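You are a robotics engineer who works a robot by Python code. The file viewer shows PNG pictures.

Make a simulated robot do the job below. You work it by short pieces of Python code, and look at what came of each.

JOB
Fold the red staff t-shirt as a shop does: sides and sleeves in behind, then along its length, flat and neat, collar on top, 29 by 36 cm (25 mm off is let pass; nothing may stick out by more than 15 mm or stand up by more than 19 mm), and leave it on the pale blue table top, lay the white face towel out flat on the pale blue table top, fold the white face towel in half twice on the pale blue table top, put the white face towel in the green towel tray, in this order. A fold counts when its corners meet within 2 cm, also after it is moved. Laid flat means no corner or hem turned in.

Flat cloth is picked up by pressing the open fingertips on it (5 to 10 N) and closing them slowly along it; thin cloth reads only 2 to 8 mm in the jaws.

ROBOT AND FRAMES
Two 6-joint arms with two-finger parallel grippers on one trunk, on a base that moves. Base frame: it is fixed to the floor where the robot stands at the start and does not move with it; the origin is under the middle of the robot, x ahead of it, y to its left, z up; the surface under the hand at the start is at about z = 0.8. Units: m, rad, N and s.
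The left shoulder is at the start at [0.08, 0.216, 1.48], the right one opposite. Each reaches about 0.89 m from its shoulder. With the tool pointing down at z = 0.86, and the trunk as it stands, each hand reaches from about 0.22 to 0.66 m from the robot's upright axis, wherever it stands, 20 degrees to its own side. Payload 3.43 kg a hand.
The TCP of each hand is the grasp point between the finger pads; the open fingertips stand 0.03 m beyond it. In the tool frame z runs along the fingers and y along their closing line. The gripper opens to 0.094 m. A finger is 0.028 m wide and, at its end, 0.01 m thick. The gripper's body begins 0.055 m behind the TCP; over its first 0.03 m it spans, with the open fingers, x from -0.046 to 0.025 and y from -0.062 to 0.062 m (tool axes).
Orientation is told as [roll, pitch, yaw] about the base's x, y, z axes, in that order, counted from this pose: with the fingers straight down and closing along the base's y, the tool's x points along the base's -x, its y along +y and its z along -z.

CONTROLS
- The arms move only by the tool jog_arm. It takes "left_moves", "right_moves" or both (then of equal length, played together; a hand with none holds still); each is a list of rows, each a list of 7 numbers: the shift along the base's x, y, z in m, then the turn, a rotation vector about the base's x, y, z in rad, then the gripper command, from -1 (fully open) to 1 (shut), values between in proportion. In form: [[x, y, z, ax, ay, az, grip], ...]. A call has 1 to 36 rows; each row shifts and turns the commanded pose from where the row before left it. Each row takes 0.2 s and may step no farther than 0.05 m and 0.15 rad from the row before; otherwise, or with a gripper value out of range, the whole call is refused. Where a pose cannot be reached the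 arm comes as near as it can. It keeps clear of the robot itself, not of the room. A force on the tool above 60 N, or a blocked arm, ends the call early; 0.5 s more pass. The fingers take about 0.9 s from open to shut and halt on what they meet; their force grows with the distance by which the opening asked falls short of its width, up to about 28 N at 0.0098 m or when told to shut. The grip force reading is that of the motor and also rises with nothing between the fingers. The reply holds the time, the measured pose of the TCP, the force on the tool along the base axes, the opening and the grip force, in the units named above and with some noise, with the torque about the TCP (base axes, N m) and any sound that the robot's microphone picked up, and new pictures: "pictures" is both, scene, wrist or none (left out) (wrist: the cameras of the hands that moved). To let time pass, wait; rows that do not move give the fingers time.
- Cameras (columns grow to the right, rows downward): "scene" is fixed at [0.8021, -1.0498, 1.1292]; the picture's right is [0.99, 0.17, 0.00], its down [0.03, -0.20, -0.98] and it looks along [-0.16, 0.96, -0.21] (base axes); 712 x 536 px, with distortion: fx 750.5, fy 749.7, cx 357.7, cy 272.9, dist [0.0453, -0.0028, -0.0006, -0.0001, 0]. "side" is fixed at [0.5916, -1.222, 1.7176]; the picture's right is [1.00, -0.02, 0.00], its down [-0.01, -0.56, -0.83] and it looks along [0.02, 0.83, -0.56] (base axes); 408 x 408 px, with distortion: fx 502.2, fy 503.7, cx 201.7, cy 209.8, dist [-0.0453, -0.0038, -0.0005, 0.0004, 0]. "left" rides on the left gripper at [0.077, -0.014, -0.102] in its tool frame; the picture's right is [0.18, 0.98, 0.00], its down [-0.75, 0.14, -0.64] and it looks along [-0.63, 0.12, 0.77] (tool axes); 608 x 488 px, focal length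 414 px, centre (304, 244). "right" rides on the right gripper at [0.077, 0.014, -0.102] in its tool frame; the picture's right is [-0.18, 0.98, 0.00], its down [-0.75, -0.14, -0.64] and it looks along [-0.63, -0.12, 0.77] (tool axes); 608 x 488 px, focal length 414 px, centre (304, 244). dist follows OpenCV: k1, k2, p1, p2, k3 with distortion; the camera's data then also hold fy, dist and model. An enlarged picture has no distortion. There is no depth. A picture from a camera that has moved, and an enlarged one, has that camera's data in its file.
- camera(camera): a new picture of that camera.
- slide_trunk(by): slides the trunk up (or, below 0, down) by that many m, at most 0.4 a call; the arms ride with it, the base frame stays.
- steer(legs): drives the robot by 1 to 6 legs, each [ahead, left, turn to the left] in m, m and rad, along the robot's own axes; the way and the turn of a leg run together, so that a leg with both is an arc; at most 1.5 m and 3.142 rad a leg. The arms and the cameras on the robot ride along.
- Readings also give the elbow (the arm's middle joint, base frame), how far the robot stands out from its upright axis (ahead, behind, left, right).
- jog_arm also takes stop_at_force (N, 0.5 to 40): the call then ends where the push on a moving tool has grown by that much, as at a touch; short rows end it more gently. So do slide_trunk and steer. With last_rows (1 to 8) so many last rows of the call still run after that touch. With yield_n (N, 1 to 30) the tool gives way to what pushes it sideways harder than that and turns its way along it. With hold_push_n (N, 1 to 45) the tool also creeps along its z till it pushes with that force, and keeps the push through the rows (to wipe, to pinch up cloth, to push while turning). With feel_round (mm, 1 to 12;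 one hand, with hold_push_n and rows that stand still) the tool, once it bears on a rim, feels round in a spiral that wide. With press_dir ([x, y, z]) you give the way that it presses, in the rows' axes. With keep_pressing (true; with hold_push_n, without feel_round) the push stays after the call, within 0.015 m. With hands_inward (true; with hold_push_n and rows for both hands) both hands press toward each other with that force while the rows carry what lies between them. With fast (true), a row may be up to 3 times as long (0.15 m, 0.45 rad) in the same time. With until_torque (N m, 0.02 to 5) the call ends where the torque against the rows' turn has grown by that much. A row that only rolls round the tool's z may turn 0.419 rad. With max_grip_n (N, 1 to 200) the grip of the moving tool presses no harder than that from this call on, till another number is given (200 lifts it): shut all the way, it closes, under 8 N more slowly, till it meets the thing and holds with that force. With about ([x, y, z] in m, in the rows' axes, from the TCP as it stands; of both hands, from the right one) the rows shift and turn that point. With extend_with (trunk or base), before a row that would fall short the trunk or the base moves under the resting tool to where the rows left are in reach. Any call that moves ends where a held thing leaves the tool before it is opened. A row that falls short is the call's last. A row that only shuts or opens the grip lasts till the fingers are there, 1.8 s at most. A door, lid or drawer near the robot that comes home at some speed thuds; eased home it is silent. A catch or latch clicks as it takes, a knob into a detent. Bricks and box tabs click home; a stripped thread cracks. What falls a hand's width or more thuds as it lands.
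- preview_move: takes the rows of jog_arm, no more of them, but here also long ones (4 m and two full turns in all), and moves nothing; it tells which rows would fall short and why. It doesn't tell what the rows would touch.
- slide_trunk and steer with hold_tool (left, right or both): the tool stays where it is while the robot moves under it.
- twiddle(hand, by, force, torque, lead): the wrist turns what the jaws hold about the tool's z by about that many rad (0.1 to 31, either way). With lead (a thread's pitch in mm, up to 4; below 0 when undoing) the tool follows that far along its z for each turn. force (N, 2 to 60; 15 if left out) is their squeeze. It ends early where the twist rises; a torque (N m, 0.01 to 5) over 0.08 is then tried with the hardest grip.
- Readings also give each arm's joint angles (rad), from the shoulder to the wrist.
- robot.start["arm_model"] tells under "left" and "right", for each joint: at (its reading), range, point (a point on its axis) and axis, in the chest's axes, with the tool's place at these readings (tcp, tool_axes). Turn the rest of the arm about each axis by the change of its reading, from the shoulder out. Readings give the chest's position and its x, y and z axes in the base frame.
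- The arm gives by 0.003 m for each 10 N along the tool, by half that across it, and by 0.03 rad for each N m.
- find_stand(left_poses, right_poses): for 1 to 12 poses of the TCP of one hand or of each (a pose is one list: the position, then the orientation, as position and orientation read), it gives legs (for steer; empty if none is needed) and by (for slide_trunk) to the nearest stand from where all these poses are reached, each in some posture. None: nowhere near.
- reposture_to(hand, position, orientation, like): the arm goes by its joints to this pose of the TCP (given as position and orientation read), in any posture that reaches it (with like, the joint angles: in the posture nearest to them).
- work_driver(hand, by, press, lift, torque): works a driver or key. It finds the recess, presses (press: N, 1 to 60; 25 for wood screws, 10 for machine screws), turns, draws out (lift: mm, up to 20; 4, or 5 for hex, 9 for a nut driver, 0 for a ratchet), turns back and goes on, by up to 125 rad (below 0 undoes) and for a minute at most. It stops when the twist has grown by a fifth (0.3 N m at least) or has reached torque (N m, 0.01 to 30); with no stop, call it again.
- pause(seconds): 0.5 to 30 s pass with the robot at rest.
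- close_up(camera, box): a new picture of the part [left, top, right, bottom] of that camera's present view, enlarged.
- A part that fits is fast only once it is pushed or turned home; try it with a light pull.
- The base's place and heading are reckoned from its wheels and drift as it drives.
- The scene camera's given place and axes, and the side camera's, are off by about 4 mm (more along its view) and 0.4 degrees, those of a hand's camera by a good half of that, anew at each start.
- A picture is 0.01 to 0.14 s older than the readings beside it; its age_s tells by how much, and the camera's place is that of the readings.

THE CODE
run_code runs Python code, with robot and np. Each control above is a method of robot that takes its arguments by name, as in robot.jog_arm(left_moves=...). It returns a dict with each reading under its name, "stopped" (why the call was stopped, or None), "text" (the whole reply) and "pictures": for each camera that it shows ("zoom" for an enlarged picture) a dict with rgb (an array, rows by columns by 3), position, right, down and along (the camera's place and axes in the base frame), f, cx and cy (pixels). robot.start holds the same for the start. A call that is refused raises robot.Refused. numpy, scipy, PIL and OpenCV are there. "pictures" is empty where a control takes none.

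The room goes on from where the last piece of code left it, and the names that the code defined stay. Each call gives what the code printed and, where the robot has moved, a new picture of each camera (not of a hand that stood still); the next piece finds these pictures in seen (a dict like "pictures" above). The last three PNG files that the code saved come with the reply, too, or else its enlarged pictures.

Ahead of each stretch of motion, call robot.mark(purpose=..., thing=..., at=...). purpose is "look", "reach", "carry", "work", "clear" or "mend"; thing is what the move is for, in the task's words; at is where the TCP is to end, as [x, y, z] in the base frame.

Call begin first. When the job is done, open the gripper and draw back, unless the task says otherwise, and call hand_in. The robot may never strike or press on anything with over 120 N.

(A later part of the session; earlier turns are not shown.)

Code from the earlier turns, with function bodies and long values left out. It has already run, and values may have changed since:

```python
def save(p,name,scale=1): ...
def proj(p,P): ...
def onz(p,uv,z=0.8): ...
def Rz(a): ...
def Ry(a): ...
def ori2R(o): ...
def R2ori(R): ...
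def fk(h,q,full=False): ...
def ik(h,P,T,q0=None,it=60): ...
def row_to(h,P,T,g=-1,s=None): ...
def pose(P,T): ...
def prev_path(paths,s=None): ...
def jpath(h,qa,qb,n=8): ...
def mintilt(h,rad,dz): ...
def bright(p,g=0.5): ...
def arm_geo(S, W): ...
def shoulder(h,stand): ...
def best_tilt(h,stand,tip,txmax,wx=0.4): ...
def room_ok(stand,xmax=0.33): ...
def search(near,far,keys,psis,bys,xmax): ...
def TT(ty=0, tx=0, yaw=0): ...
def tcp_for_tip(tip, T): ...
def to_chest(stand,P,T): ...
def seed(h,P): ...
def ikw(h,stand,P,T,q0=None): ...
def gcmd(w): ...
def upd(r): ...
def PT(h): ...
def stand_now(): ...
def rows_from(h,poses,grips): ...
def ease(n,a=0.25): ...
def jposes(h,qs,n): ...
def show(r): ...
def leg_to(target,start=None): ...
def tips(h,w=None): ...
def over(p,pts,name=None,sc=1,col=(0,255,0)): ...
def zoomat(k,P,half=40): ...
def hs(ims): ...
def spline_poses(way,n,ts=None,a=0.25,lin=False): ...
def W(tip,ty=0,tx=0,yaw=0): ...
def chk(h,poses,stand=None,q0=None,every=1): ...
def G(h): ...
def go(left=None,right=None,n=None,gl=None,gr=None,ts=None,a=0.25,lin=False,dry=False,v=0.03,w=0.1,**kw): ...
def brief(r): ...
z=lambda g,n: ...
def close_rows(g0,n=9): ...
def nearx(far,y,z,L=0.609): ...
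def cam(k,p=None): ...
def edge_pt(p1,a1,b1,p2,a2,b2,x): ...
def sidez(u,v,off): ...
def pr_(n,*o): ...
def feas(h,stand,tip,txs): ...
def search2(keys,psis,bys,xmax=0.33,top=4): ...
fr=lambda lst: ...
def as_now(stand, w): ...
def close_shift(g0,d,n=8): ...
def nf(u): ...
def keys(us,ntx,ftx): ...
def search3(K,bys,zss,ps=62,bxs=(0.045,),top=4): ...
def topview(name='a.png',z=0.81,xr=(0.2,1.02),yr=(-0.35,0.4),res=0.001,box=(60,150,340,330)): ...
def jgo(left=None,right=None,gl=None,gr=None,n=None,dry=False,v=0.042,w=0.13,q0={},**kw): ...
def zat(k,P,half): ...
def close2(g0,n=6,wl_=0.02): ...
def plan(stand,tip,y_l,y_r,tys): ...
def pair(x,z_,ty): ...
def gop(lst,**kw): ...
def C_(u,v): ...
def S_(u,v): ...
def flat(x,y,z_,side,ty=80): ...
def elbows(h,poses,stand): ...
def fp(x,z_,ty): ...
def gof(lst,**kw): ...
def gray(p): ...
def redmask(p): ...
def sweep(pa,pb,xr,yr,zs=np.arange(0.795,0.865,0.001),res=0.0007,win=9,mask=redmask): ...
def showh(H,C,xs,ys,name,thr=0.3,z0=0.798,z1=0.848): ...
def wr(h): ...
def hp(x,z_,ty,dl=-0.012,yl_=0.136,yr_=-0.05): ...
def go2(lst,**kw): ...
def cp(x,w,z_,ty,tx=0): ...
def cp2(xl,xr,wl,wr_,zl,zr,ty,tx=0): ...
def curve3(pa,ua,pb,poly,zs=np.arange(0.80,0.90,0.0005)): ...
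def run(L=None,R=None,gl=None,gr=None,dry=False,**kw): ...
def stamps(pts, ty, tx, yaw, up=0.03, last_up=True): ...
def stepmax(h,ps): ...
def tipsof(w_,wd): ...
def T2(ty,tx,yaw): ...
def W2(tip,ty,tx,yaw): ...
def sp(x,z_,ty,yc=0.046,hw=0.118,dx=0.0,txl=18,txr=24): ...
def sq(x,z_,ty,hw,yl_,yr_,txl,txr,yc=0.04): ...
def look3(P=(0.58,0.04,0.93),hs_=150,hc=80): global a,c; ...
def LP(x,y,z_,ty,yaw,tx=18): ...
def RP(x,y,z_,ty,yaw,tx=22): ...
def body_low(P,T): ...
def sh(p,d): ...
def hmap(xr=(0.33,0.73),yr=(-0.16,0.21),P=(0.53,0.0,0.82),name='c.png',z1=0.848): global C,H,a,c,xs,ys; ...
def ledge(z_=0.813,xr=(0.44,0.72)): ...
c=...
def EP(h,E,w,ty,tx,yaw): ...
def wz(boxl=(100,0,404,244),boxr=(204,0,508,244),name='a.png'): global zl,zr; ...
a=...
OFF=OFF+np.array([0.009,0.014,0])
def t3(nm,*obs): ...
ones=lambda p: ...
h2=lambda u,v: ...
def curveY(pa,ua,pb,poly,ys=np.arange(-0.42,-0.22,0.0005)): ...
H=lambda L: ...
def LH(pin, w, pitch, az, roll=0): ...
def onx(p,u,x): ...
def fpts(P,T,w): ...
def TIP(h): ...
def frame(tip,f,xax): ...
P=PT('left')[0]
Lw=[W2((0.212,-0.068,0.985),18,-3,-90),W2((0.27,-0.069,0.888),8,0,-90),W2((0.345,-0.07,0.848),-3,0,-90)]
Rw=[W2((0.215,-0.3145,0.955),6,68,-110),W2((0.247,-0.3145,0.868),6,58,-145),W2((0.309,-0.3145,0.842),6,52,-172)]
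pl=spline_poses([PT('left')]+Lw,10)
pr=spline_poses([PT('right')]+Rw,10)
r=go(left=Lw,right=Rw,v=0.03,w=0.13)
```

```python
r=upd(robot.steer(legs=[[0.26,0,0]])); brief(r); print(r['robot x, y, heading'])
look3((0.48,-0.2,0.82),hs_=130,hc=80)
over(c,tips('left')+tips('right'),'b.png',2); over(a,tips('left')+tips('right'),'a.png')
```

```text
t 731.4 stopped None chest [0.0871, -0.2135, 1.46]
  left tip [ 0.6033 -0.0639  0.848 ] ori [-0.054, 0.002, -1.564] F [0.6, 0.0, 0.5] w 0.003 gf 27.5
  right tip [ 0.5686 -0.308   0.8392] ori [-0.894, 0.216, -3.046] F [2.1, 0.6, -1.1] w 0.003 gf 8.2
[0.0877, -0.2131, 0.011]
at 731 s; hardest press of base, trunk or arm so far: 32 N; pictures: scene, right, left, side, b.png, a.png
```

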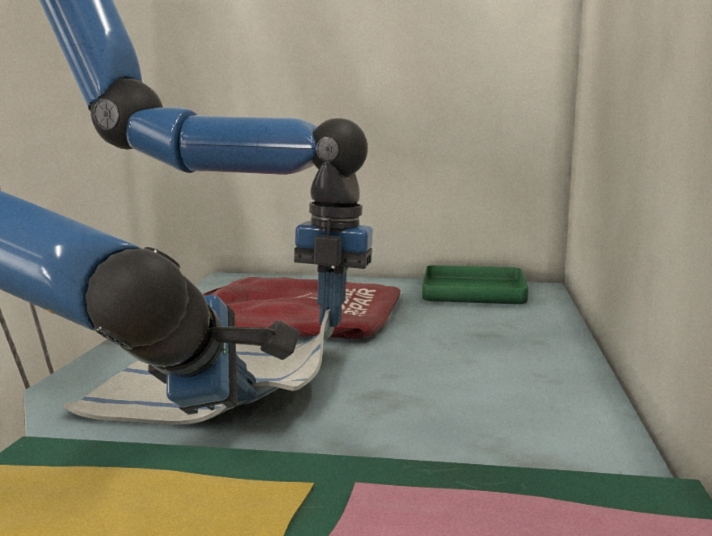

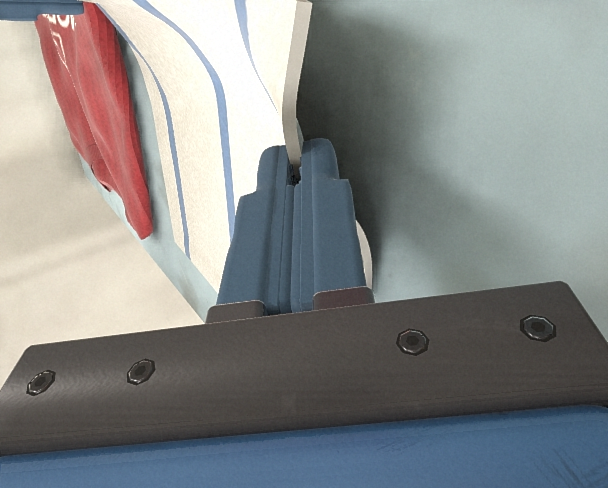

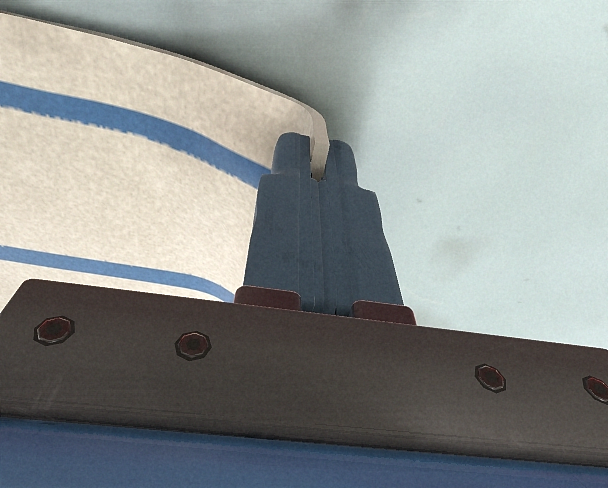

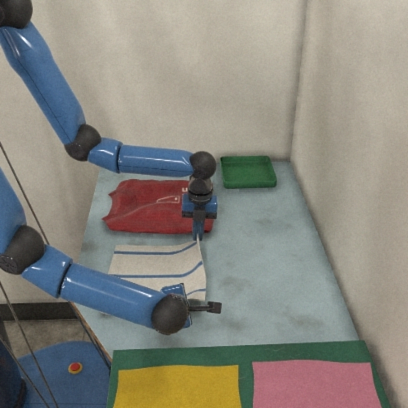

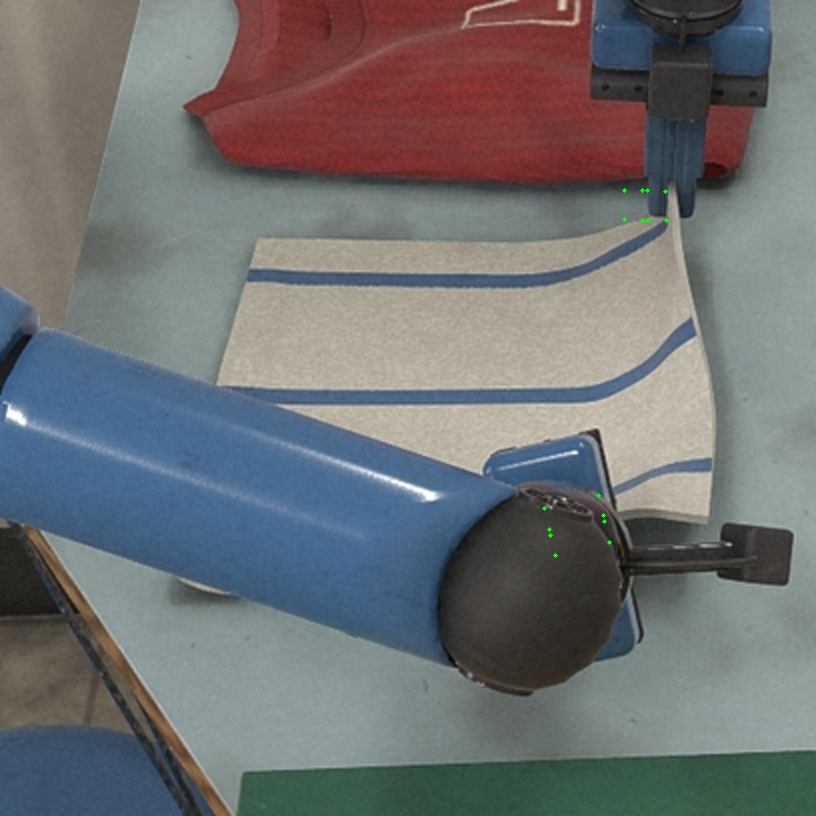

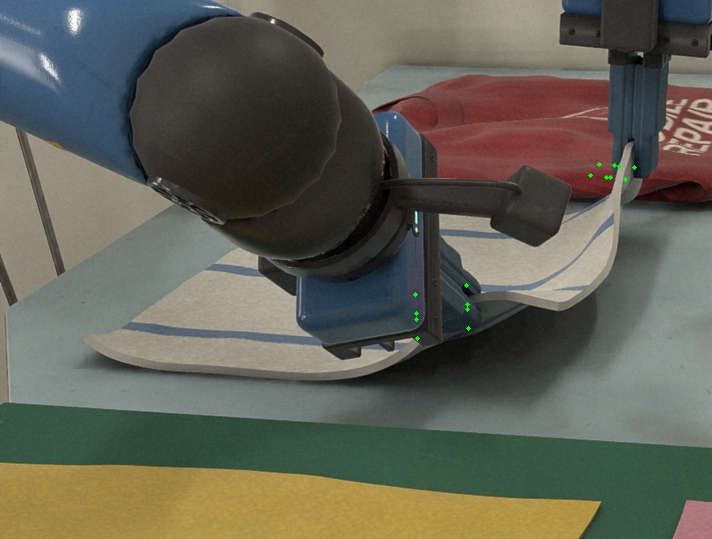

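```python
from scipy.optimize import least_squares
def recal(obs):
    # obs: list of (picture, 3D point, pixel)
    global OFF
    def res(d): return np.concatenate([proj(p,np.array(X)-[d[0],d[1],0])-np.array(u) for p,X,u in obs])
    s=least_squares(res,[0,0]); print('shift',s.x.round(4),res(s.x).round(1)); OFF=OFF+np.array([s.x[0],s.x[1],0]); print(OFF)
look3(TIP('left'),hs_=45,hc=34)
over(c,tips('left'),'b.png',2); over(a,tips('left'),'a.png')
```

```text
at 731 s; hardest press of base, trunk or arm so far: 32 N; pictures: b.png, a.png
```

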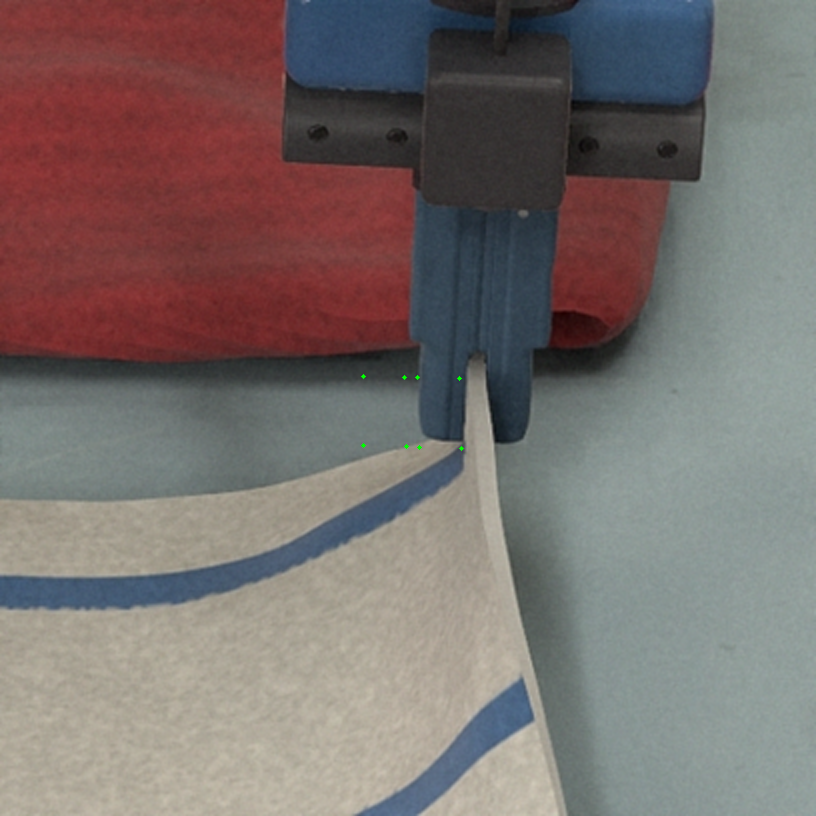

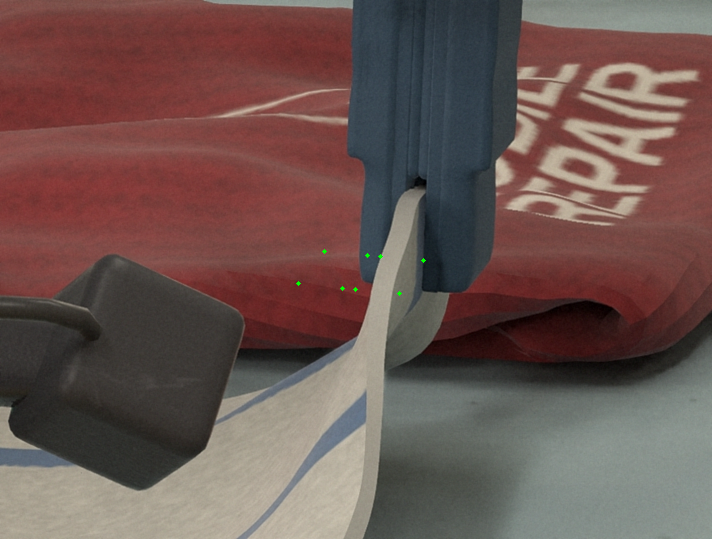

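```python
P,T=PT('left'); X=P+T@np.array([-0.0135,0,0.03])
def recal(obs):
    global OFF
    def res(d): return np.concatenate([proj(p,np.array(X)-[d[0],d[1],0])-np.array(u) for p,X,u in obs])
    s=least_squares(res,[0,0]); print('shift',s.x.round(4),res(s.x).round(1)); OFF=OFF+np.array([s.x[0],s.x[1],0]); print(OFF)
recal([(c,X,h2(473,442)),(a,X,(413,291))])
Lw=[W2((0.635,-0.064,0.832),-6,0,-90),W2((0.655,-0.064,0.817),-8,0,-90)]
Rw=[W2((0.600,-0.309,0.826),6,50,-173),W2((0.620,-0.309,0.815),6,48,-174)]
pl=spline_poses([PT('left')]+Lw,5); pr=spline_poses([PT('right')]+Rw,5); chk('left',pl); chk('right',pr); print(body_low(*Rw[-1]))
r=go(left=Lw,right=Rw,n=5); brief(r)
if r: look3((0.53,-0.2,0.82),hs_=130,hc=80)
```

```text
shift [-0.0144 -0.0009] [ 0.2  0.7 -0.1 -0.8]
[-0.00138562  0.02812645  0.        ]
left err 0.0001 J1 -0.16..-0.14 elbow 0.64..1.18 roll 0.01..0.02 wrist -1.59..-1.39 J7 -1.45..-1.42
right err 0.0000 J1 0.14..0.18 elbow 0.80..1.08 roll 0.88..0.91 wrist -1.45..-1.32 J7 2.56..2.59
[ 0.58  -0.417  0.818]
t 732.8 stopped None chest [0.0892, -0.2135, 1.46]
  left tip [ 0.6564 -0.0637  0.8162] ori [-0.141, 0.0, -1.571] F [0.7, -0.5, 1.7] w 0.003 gf 28.2
  right tip [ 0.6214 -0.3091  0.8121] ori [-0.827, 0.181, -3.067] F [-1.1, 0.9, 0.4] w 0.003 gf 8.5
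at 733 s; hardest press of base, trunk or arm so far: 32 N; pictures: scene, right, left, side, a.png, b.png
```

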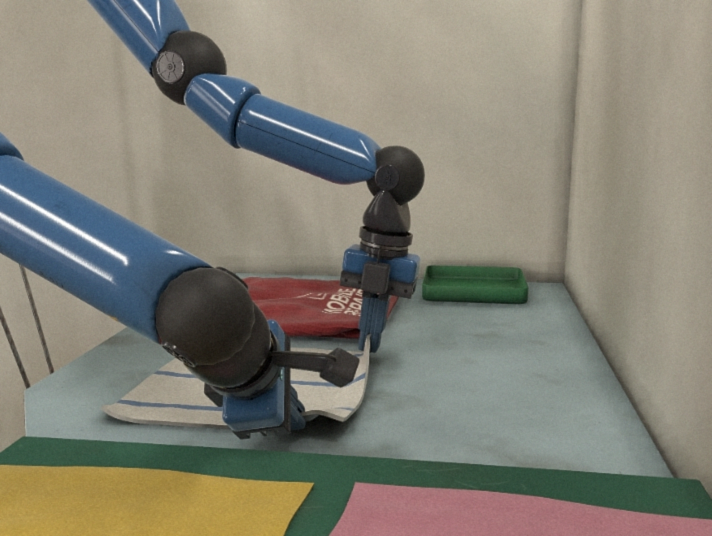

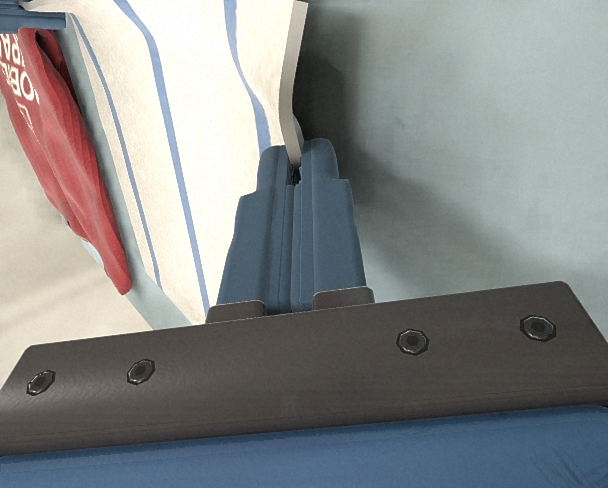

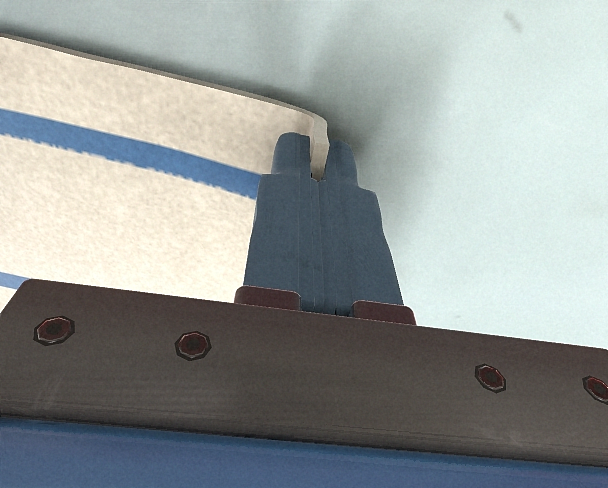

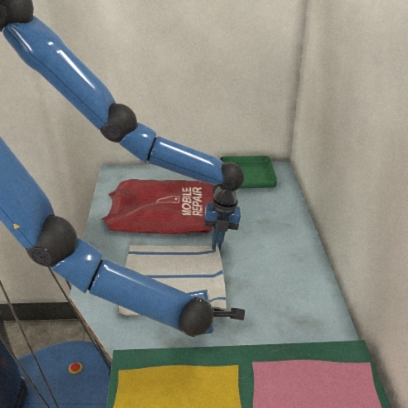

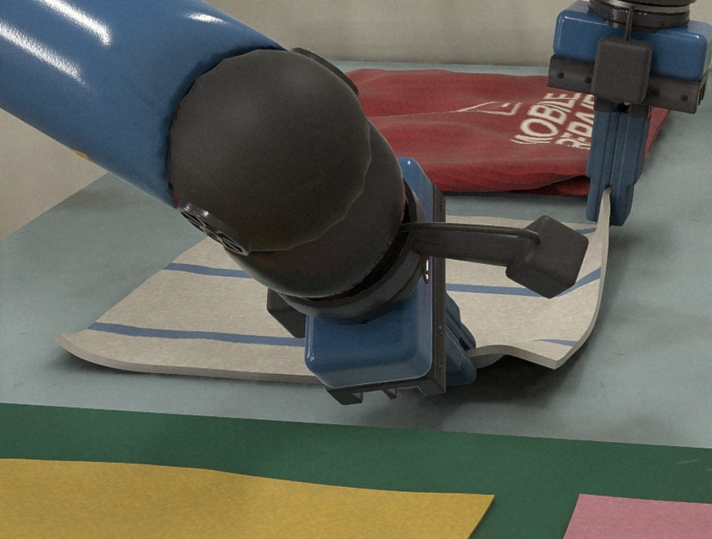

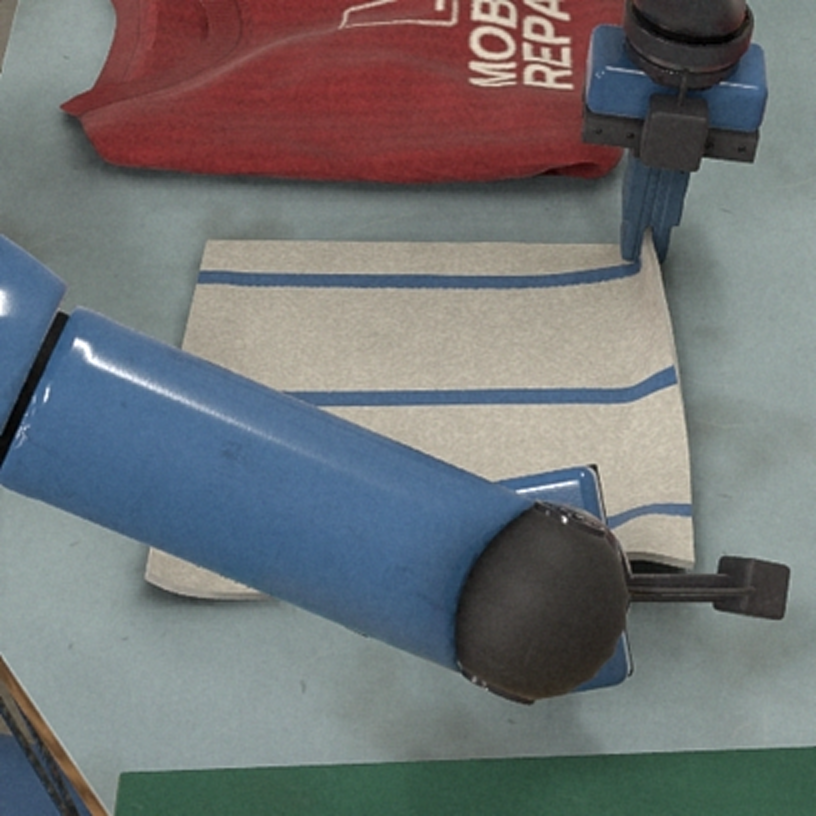

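```python
robot.mark(purpose='clear',thing='white face towel',at=[0.37,-0.065,0.91])
L0,R0_=PT('left'),PT('right')
Ls=[L0,L0,sh(L0,(0.002,0,0)),sh(L0,(0.006,0,0.008)),sh(L0,(0.010,0,0.024)),sh(L0,(0.008,0,0.048))]
Rs=[R0_,R0_,sh(R0_,(0,-0.003,0.002)),sh(R0_,(0,-0.014,0.005)),sh(R0_,(0,-0.024,0.018)),sh(R0_,(-0.002,-0.026,0.045))]
Lw=[W2((0.56,-0.064,0.905),6,-3,-90),W2((0.385,-0.064,0.885),30,-8,-90)]
Rw=[W2((0.54,-0.322,0.905),14,32,-140),W2((0.385,-0.30,0.885),30,8,-90)]
Ls+=spline_poses([Ls[-1]]+Lw,15,a=0.15); Rs+=spline_poses([Rs[-1]]+Rw,15,a=0.15)
chk('left',Ls); chk('right',Rs)
gl=[gcmd(0.022)]*6+list(np.linspace(gcmd(0.022),gcmd(0.04),15)); gr=[gcmd(0.015)]*6+list(np.linspace(gcmd(0.015),gcmd(0.04),15))
r=run(Ls,Rs,gl,gr); brief(r)
if r:
    look3((0.55,-0.2,0.81),hs_=110,hc=70)
    topview('c.png',z=0.802,xr=(0.25,0.85),yr=(-0.45,0.1),res=0.0008,box=(70,190,270,350))
```

```text
left err 0.0001 J1 -0.34..-0.14 elbow 0.62..2.16 roll -0.03..0.04 wrist -1.73..-0.92 J7 -1.45..-1.27
right err 0.0001 J1 -0.76..0.20 elbow 0.79..2.13 roll -0.29..0.88 wrist -1.54..-1.04 J7 2.10..2.67
Traceback (most recent call last):
  File "code276", line 11, in <module>
    r=run(Ls,Rs,gl,gr); brief(r)
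  File "code158", line 11, in run
    r=upd(robot.jog_arm(**args,**kw))
          ~~~~~~~~~~~~~^^^^^^^^^^^^^
Refused: row 17 steps farther than a row can; nothing moved
at 733 s; hardest press of base, trunk or arm so far: 32 N; pictures: scene, side
```

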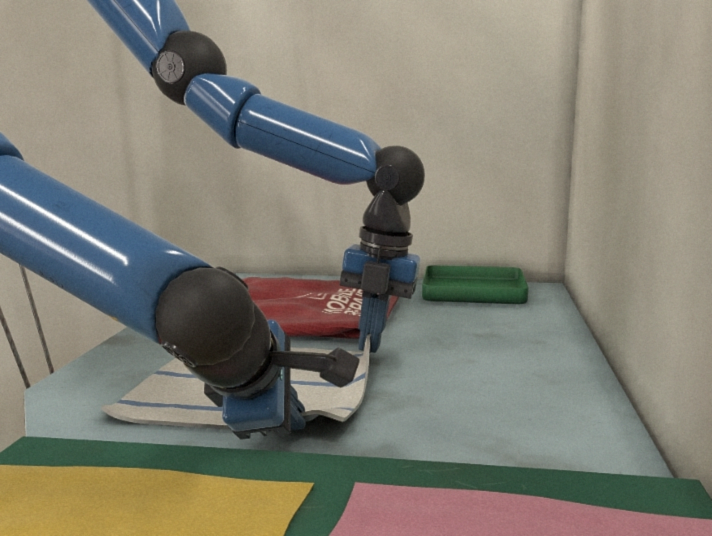

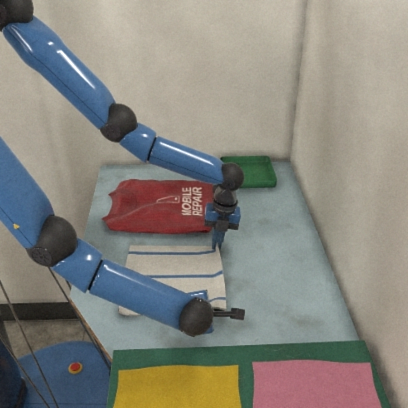

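```python
def WA(tip,ty,az,yaw,dy=0):
    T=Ry(np.radians(dy))@Rz(np.radians(az))@T2(ty,0,yaw); return (np.array(tip,float)-0.03*T[:,2],T)
Ls=Ls[:6]; Rs=Rs[:6]
Lw=[W2((0.56,-0.064,0.905),6,-3,-90),WA((0.385,-0.064,0.885),30,-6,-90)]
Rw=[W2((0.54,-0.322,0.905),14,30,-132),WA((0.385,-0.30,0.885),30,12,-90)]
Ls+=spline_poses([Ls[-1]]+Lw,16,a=0.15); Rs+=spline_poses([Rs[-1]]+Rw,16,a=0.15)
chk('left',Ls); chk('right',Rs)
gl=[gcmd(0.022)]*6+list(np.linspace(gcmd(0.022),gcmd(0.04),16)); gr=[gcmd(0.015)]*6+list(np.linspace(gcmd(0.015),gcmd(0.04),16))
A2=np.array(rows_from('right',Rs,gr)); print(np.linalg.norm(A2[:,3:6],axis=1).max())
robot.mark(purpose='clear',thing='white face towel',at=[0.37,-0.065,0.91])
r=run(Ls,Rs,gl,gr); brief(r)
if r:
    look3((0.55,-0.2,0.81),hs_=110,hc=70)
    topview('c.png',z=0.802,xr=(0.25,0.85),yr=(-0.45,0.1),res=0.0008,box=(70,190,270,350))
```

```text
left err 0.0001 J1 -0.51..-0.14 elbow 0.62..2.16 roll -0.23..0.04 wrist -1.73..-1.00 J7 -1.45..-1.11
right err 0.0001 J1 -0.80..0.20 elbow 0.79..2.13 roll -0.32..0.88 wrist -1.53..-1.10 J7 1.98..2.67
0.1663900563239458
Traceback (most recent call last):
  File "code277", line 12, in <module>
    r=run(Ls,Rs,gl,gr); brief(r)
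  File "code158", line 11, in run
    r=upd(robot.jog_arm(**args,**kw))
          ~~~~~~~~~~~~~^^^^^^^^^^^^^
Refused: row 18 steps farther than a row can; nothing moved
at 733 s; hardest press of base, trunk or arm so far: 32 N; pictures: scene, side
```

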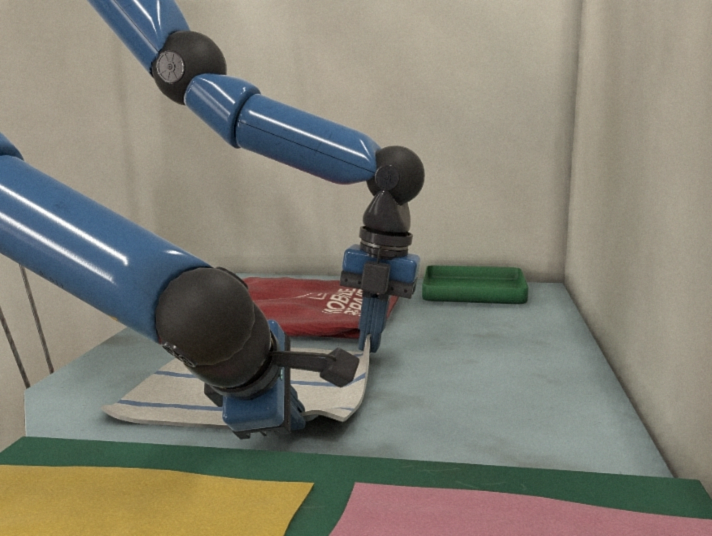

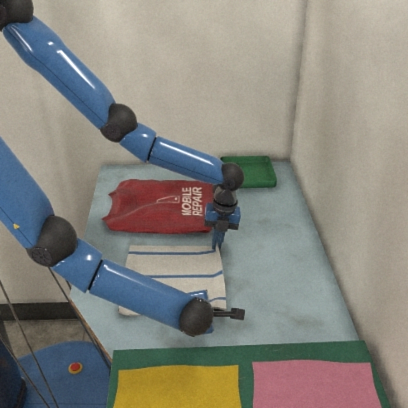

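```python
Ls=Ls[:6]; Rs=Rs[:6]; N=19
Lw=[W2((0.56,-0.064,0.905),6,-3,-90),WA((0.385,-0.064,0.885),30,-10,-90)]
Rw=[W2((0.54,-0.322,0.905),14,28,-128),WA((0.385,-0.30,0.885),30,15,-90)]
Ls+=spline_poses([Ls[-1]]+Lw,N,a=0.15); Rs+=spline_poses([Rs[-1]]+Rw,N,a=0.15)
chk('left',Ls); chk('right',Rs)
gl=[gcmd(0.022)]*6+list(np.linspace(gcmd(0.022),gcmd(0.04),N)); gr=[gcmd(0.015)]*6+list(np.linspace(gcmd(0.015),gcmd(0.04),N))
A2=np.array(rows_from('right',Rs,gr)); print(np.linalg.norm(A2[:,3:6],axis=1).max())
robot.mark(purpose='clear',thing='white face towel',at=[0.37,-0.065,0.91])
r=run(Ls,Rs,gl,gr); brief(r)
if r:
    look3((0.55,-0.2,0.81),hs_=110,hc=70)
    topview('c.png',z=0.802,xr=(0.25,0.85),yr=(-0.45,0.1),res=0.0008,box=(70,190,270,350))
```

```text
left err 0.0001 J1 -0.44..-0.14 elbow 0.62..2.16 roll -0.15..0.04 wrist -1.73..-0.97 J7 -1.45..-1.27
right err 0.0001 J1 -0.76..0.20 elbow 0.79..2.13 roll -0.28..0.88 wrist -1.54..-1.07 J7 1.92..2.67
0.13036621458898512
t 738.9 stopped None chest [0.0888, -0.2136, 1.46]
  left tip [ 0.3848 -0.0645  0.885 ] ori [0.52, -0.002, -1.744] F [3.6, 0.0, -1.0] w 0.04 gf 0.0
  right tip [ 0.3845 -0.3007  0.8848] ori [0.524, 0.005, -1.309] F [2.1, 0.8, -0.5] w 0.0389 gf 0.1
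at 739 s; hardest press of base, trunk or arm so far: 32 N; pictures: scene, right, left, side, a.png, b.png, c.png
```

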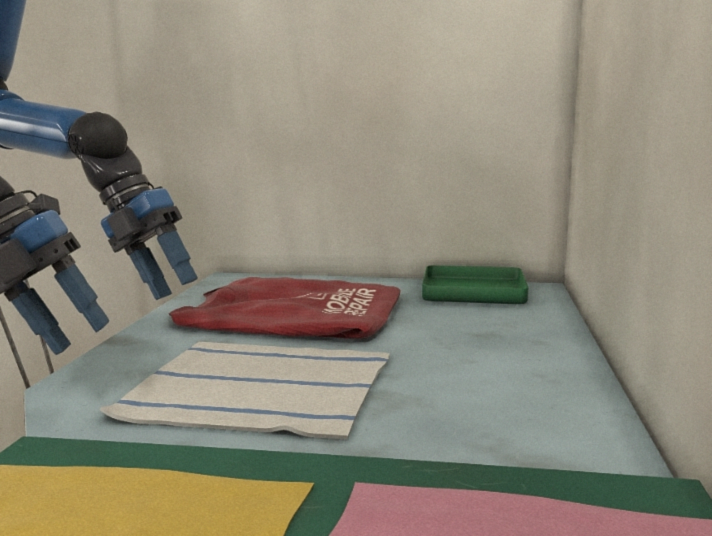

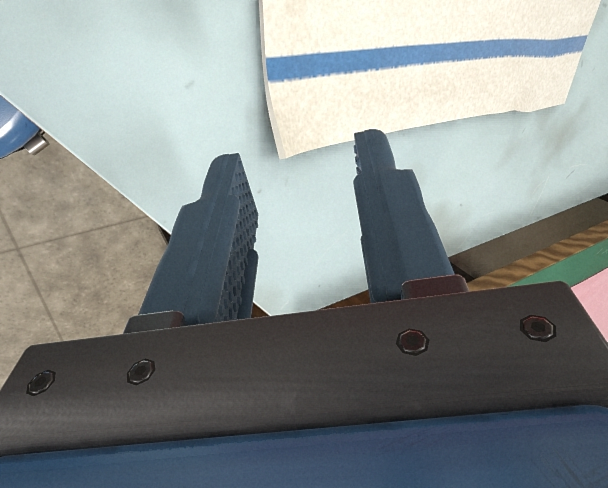

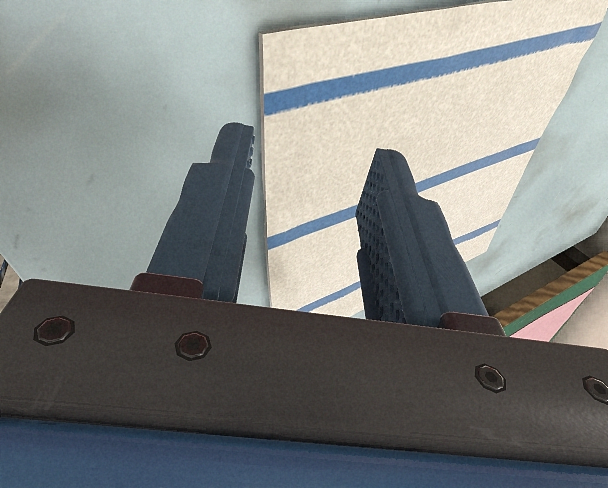

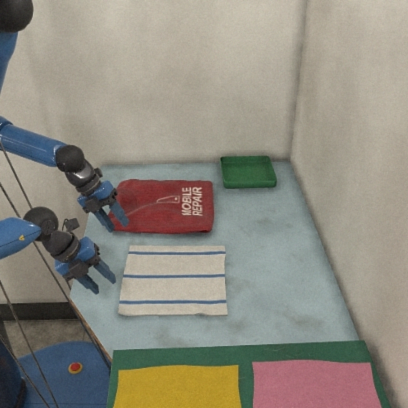

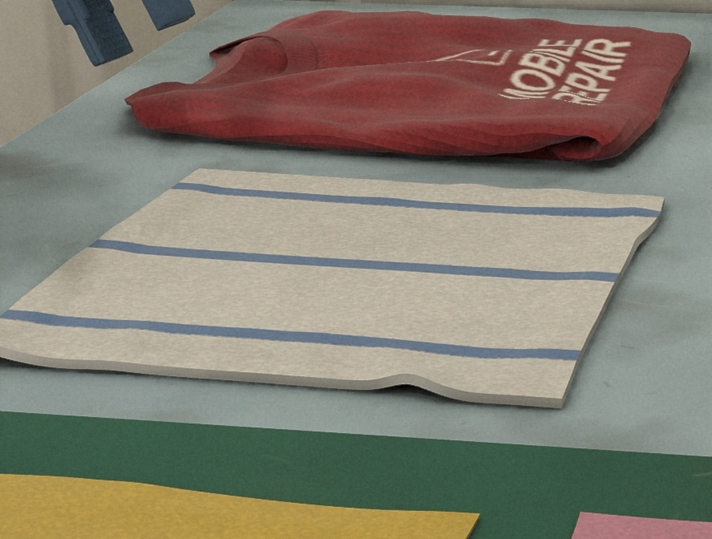

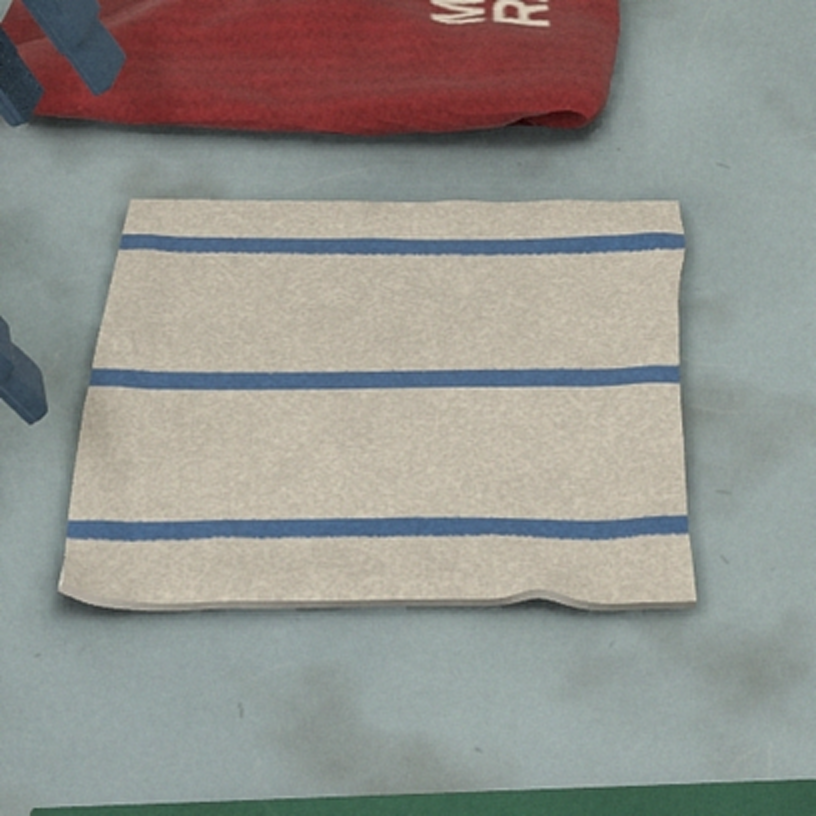

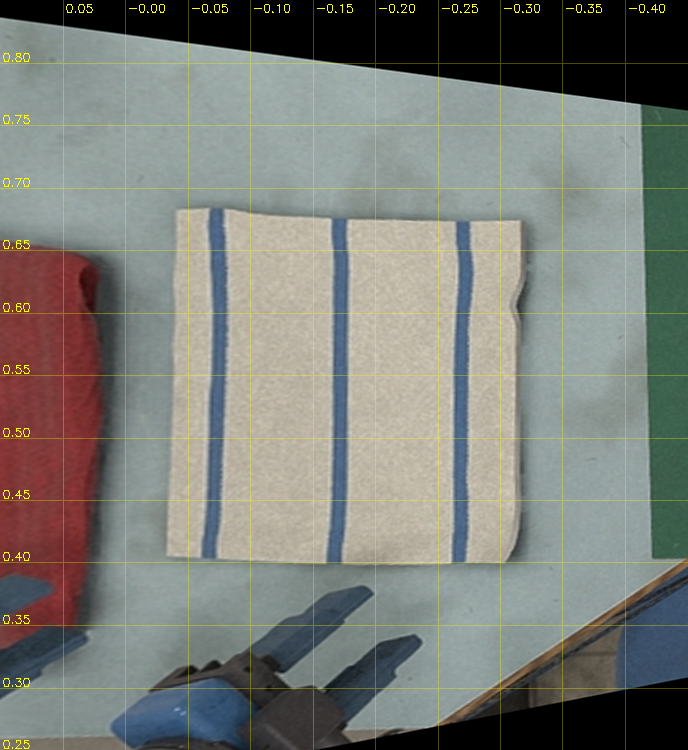

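```python
upd(robot.pause(seconds=2))
look3((0.52,-0.2,0.81),hs_=125,hc=70)
wl=wr('left'); wrr=wr('right')
save(np.hstack([wl['rgb'],wrr['rgb']]),'c.png',1.5)
```

```text
at 741 s; hardest press of base, trunk or arm so far: 32 N; pictures: scene, side, a.png, b.png, c.png
```

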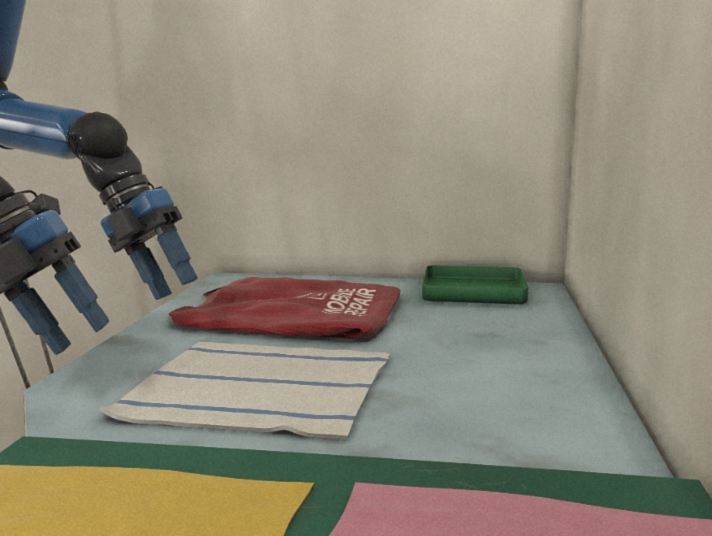

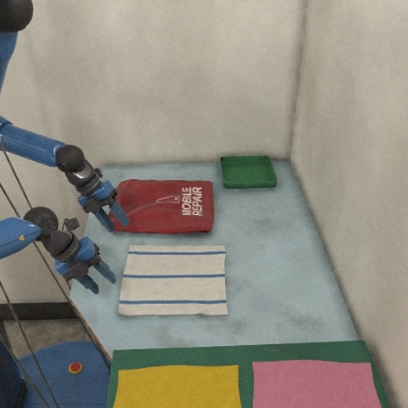

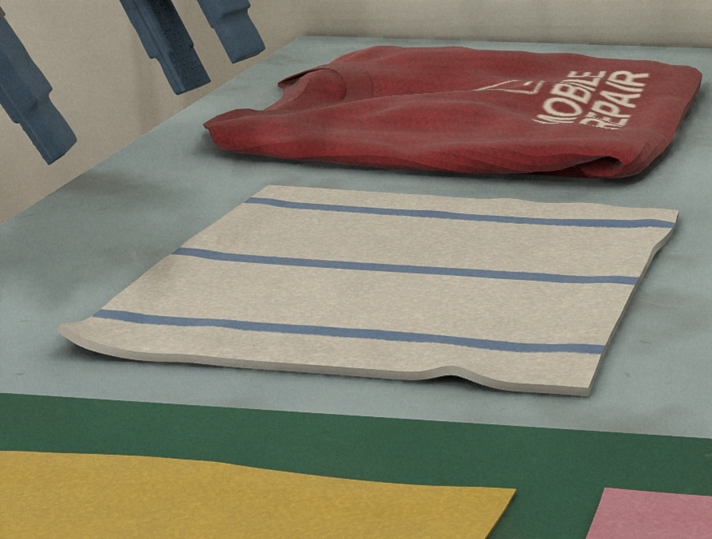

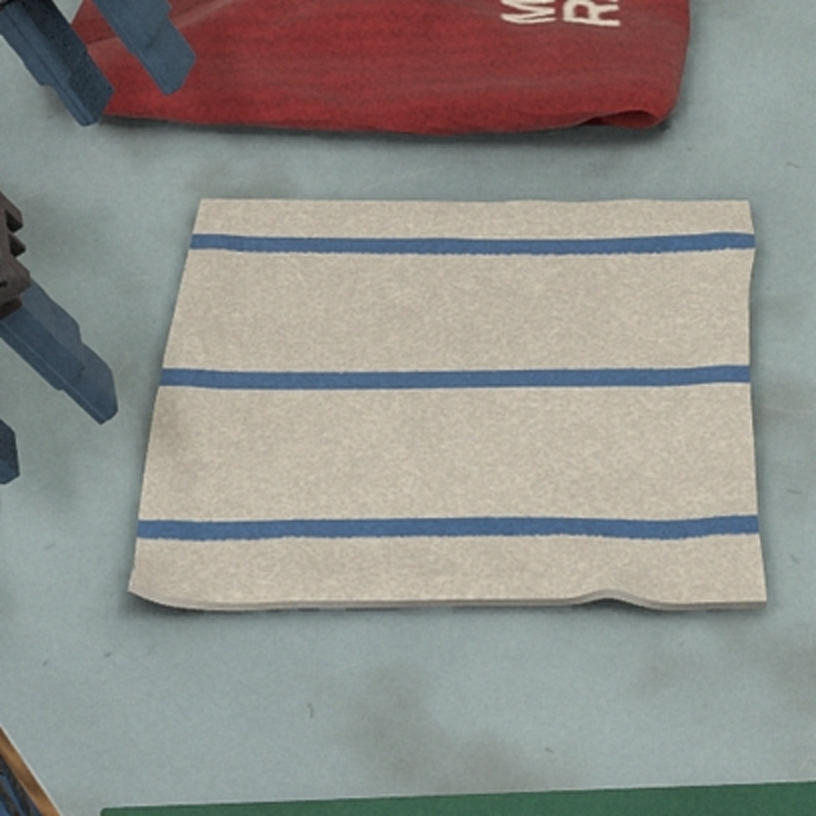

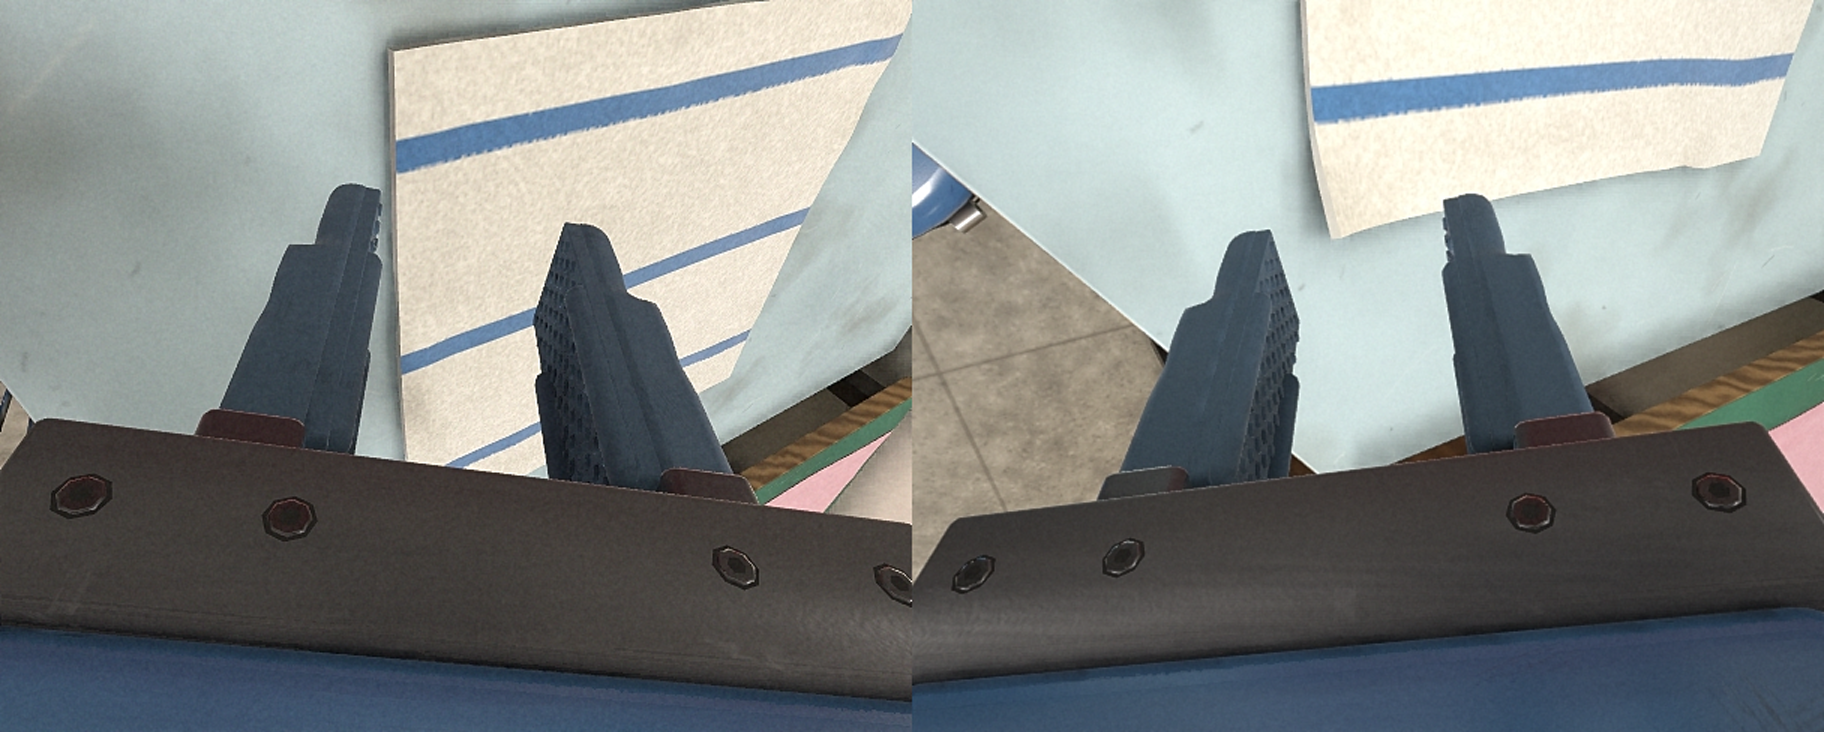

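```python
h15=lambda u,v:((u+0.5)/1.5-0.5,(v+0.5)/1.5-0.5)
Cc=t3('C',(a,(268,185)),(c,h2(201,198)),(wl,h15(395,50))); t3('C fixed',(a,(268,185)),(c,h2(201,198))); print(onz(wl,h15(395,50),0.803).round(4))
Q=t3('Q',(a,(59,325)),(c,h2(129,589)),(wrr,h15(1338-912,238))); t3('Q fixed',(a,(59,325)),(c,h2(129,589)))
B=t3('B',(a,(678,210)),(c,h2(749,200)))
A_=t3('A',(a,(589,389)),(c,h2(767,601)),(wrr,h15(1760-912,155)))
for u in [(1311,105),(1322,180)]: print(onz(wrr,h15(u[0]-912,u[1]),0.804).round(4))
for u in [(397,155),(399,250)]: print(onz(wl,h15(*u),0.803).round(4))
print(np.linalg.norm(Cc-Q),np.linalg.norm(A_-B),np.linalg.norm(Cc-B),np.linalg.norm(A_-Q))
```

```text
C [ 0.4072 -0.0417  0.8073] [1.8 1.3 2. ]
C fixed [ 0.4061 -0.0367  0.8047] [0.6 0.4]
[ 0.4086 -0.044   0.803 ]
Q [ 0.407  -0.3204  0.8204] [2.  3.2 4.5]
Q fixed [ 0.4044 -0.3168  0.8172] [2.2 1.2]
B [ 0.6822 -0.0452  0.805 ] [0.9 0.6]
A [ 0.6746 -0.3184  0.806 ] [3.9 1.7 4.8]
[ 0.4071 -0.2787  0.804 ]
[ 0.4112 -0.3041  0.804 ]
[ 0.4081 -0.0786  0.803 ]
[ 0.4076 -0.1184  0.803 ]
0.27900034012025854 0.2733024972082051 0.2751142964195348 0.26795379988437124
at 741 s; hardest press of base, trunk or arm so far: 32 N; pictures: none, as the robot has not moved
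```

```python
def EA(E,w,th,az,yaw=-90):
    T=Rz(np.radians(az))@T2(th,0,yaw); u=T[:,1]*np.sign(T[:,1]@Rz(np.radians(az))@np.array([np.cos(np.radians(th)),0,np.sin(np.radians(th))]))
    tip=np.array(E,float)+u*w/2; return (tip-0.03*T[:,2],T)
w0=0.055; ZT=0.798
robot.mark(purpose='reach',thing='white face towel',at=[0.42,-0.062,0.832])
Lw=[EA((0.396,-0.061,ZT+0.03),w0,12,-8),EA((0.399,-0.061,ZT+0.001),w0,7,-8)]
Rw=[EA((0.394,-0.301,ZT+0.035),w0,13,13),EA((0.396,-0.301,ZT+0.001),w0,9,13)]
r=go(left=Lw,right=Rw,gl=gcmd(w0),gr=gcmd(w0),n=8,ts=[0,0.62,1]); brief(r)
if r:
    wz((160,40,440,265),(168,40,448,265)); 
    a=zoomat('scene',(0.42,-0.2,0.815),half=60); save(a,'b.png',1.5)
```

```text
t 742.8 stopped None chest [0.0882, -0.2137, 1.4603]
  left tip [ 0.4266 -0.0648  0.8047] ori [0.126, -0.002, -1.712] F [4.5, 4.6, 6.4] w 0.0545 gf 0.0
  right tip [ 0.4226 -0.2945  0.8058] ori [0.155, 0.0, -1.339] F [1.8, -1.7, 8.8] w 0.0545 gf 0.0
at 743 s; hardest press of base, trunk or arm so far: 32 N; pictures: scene, right, left, side, a.png, b.png
```

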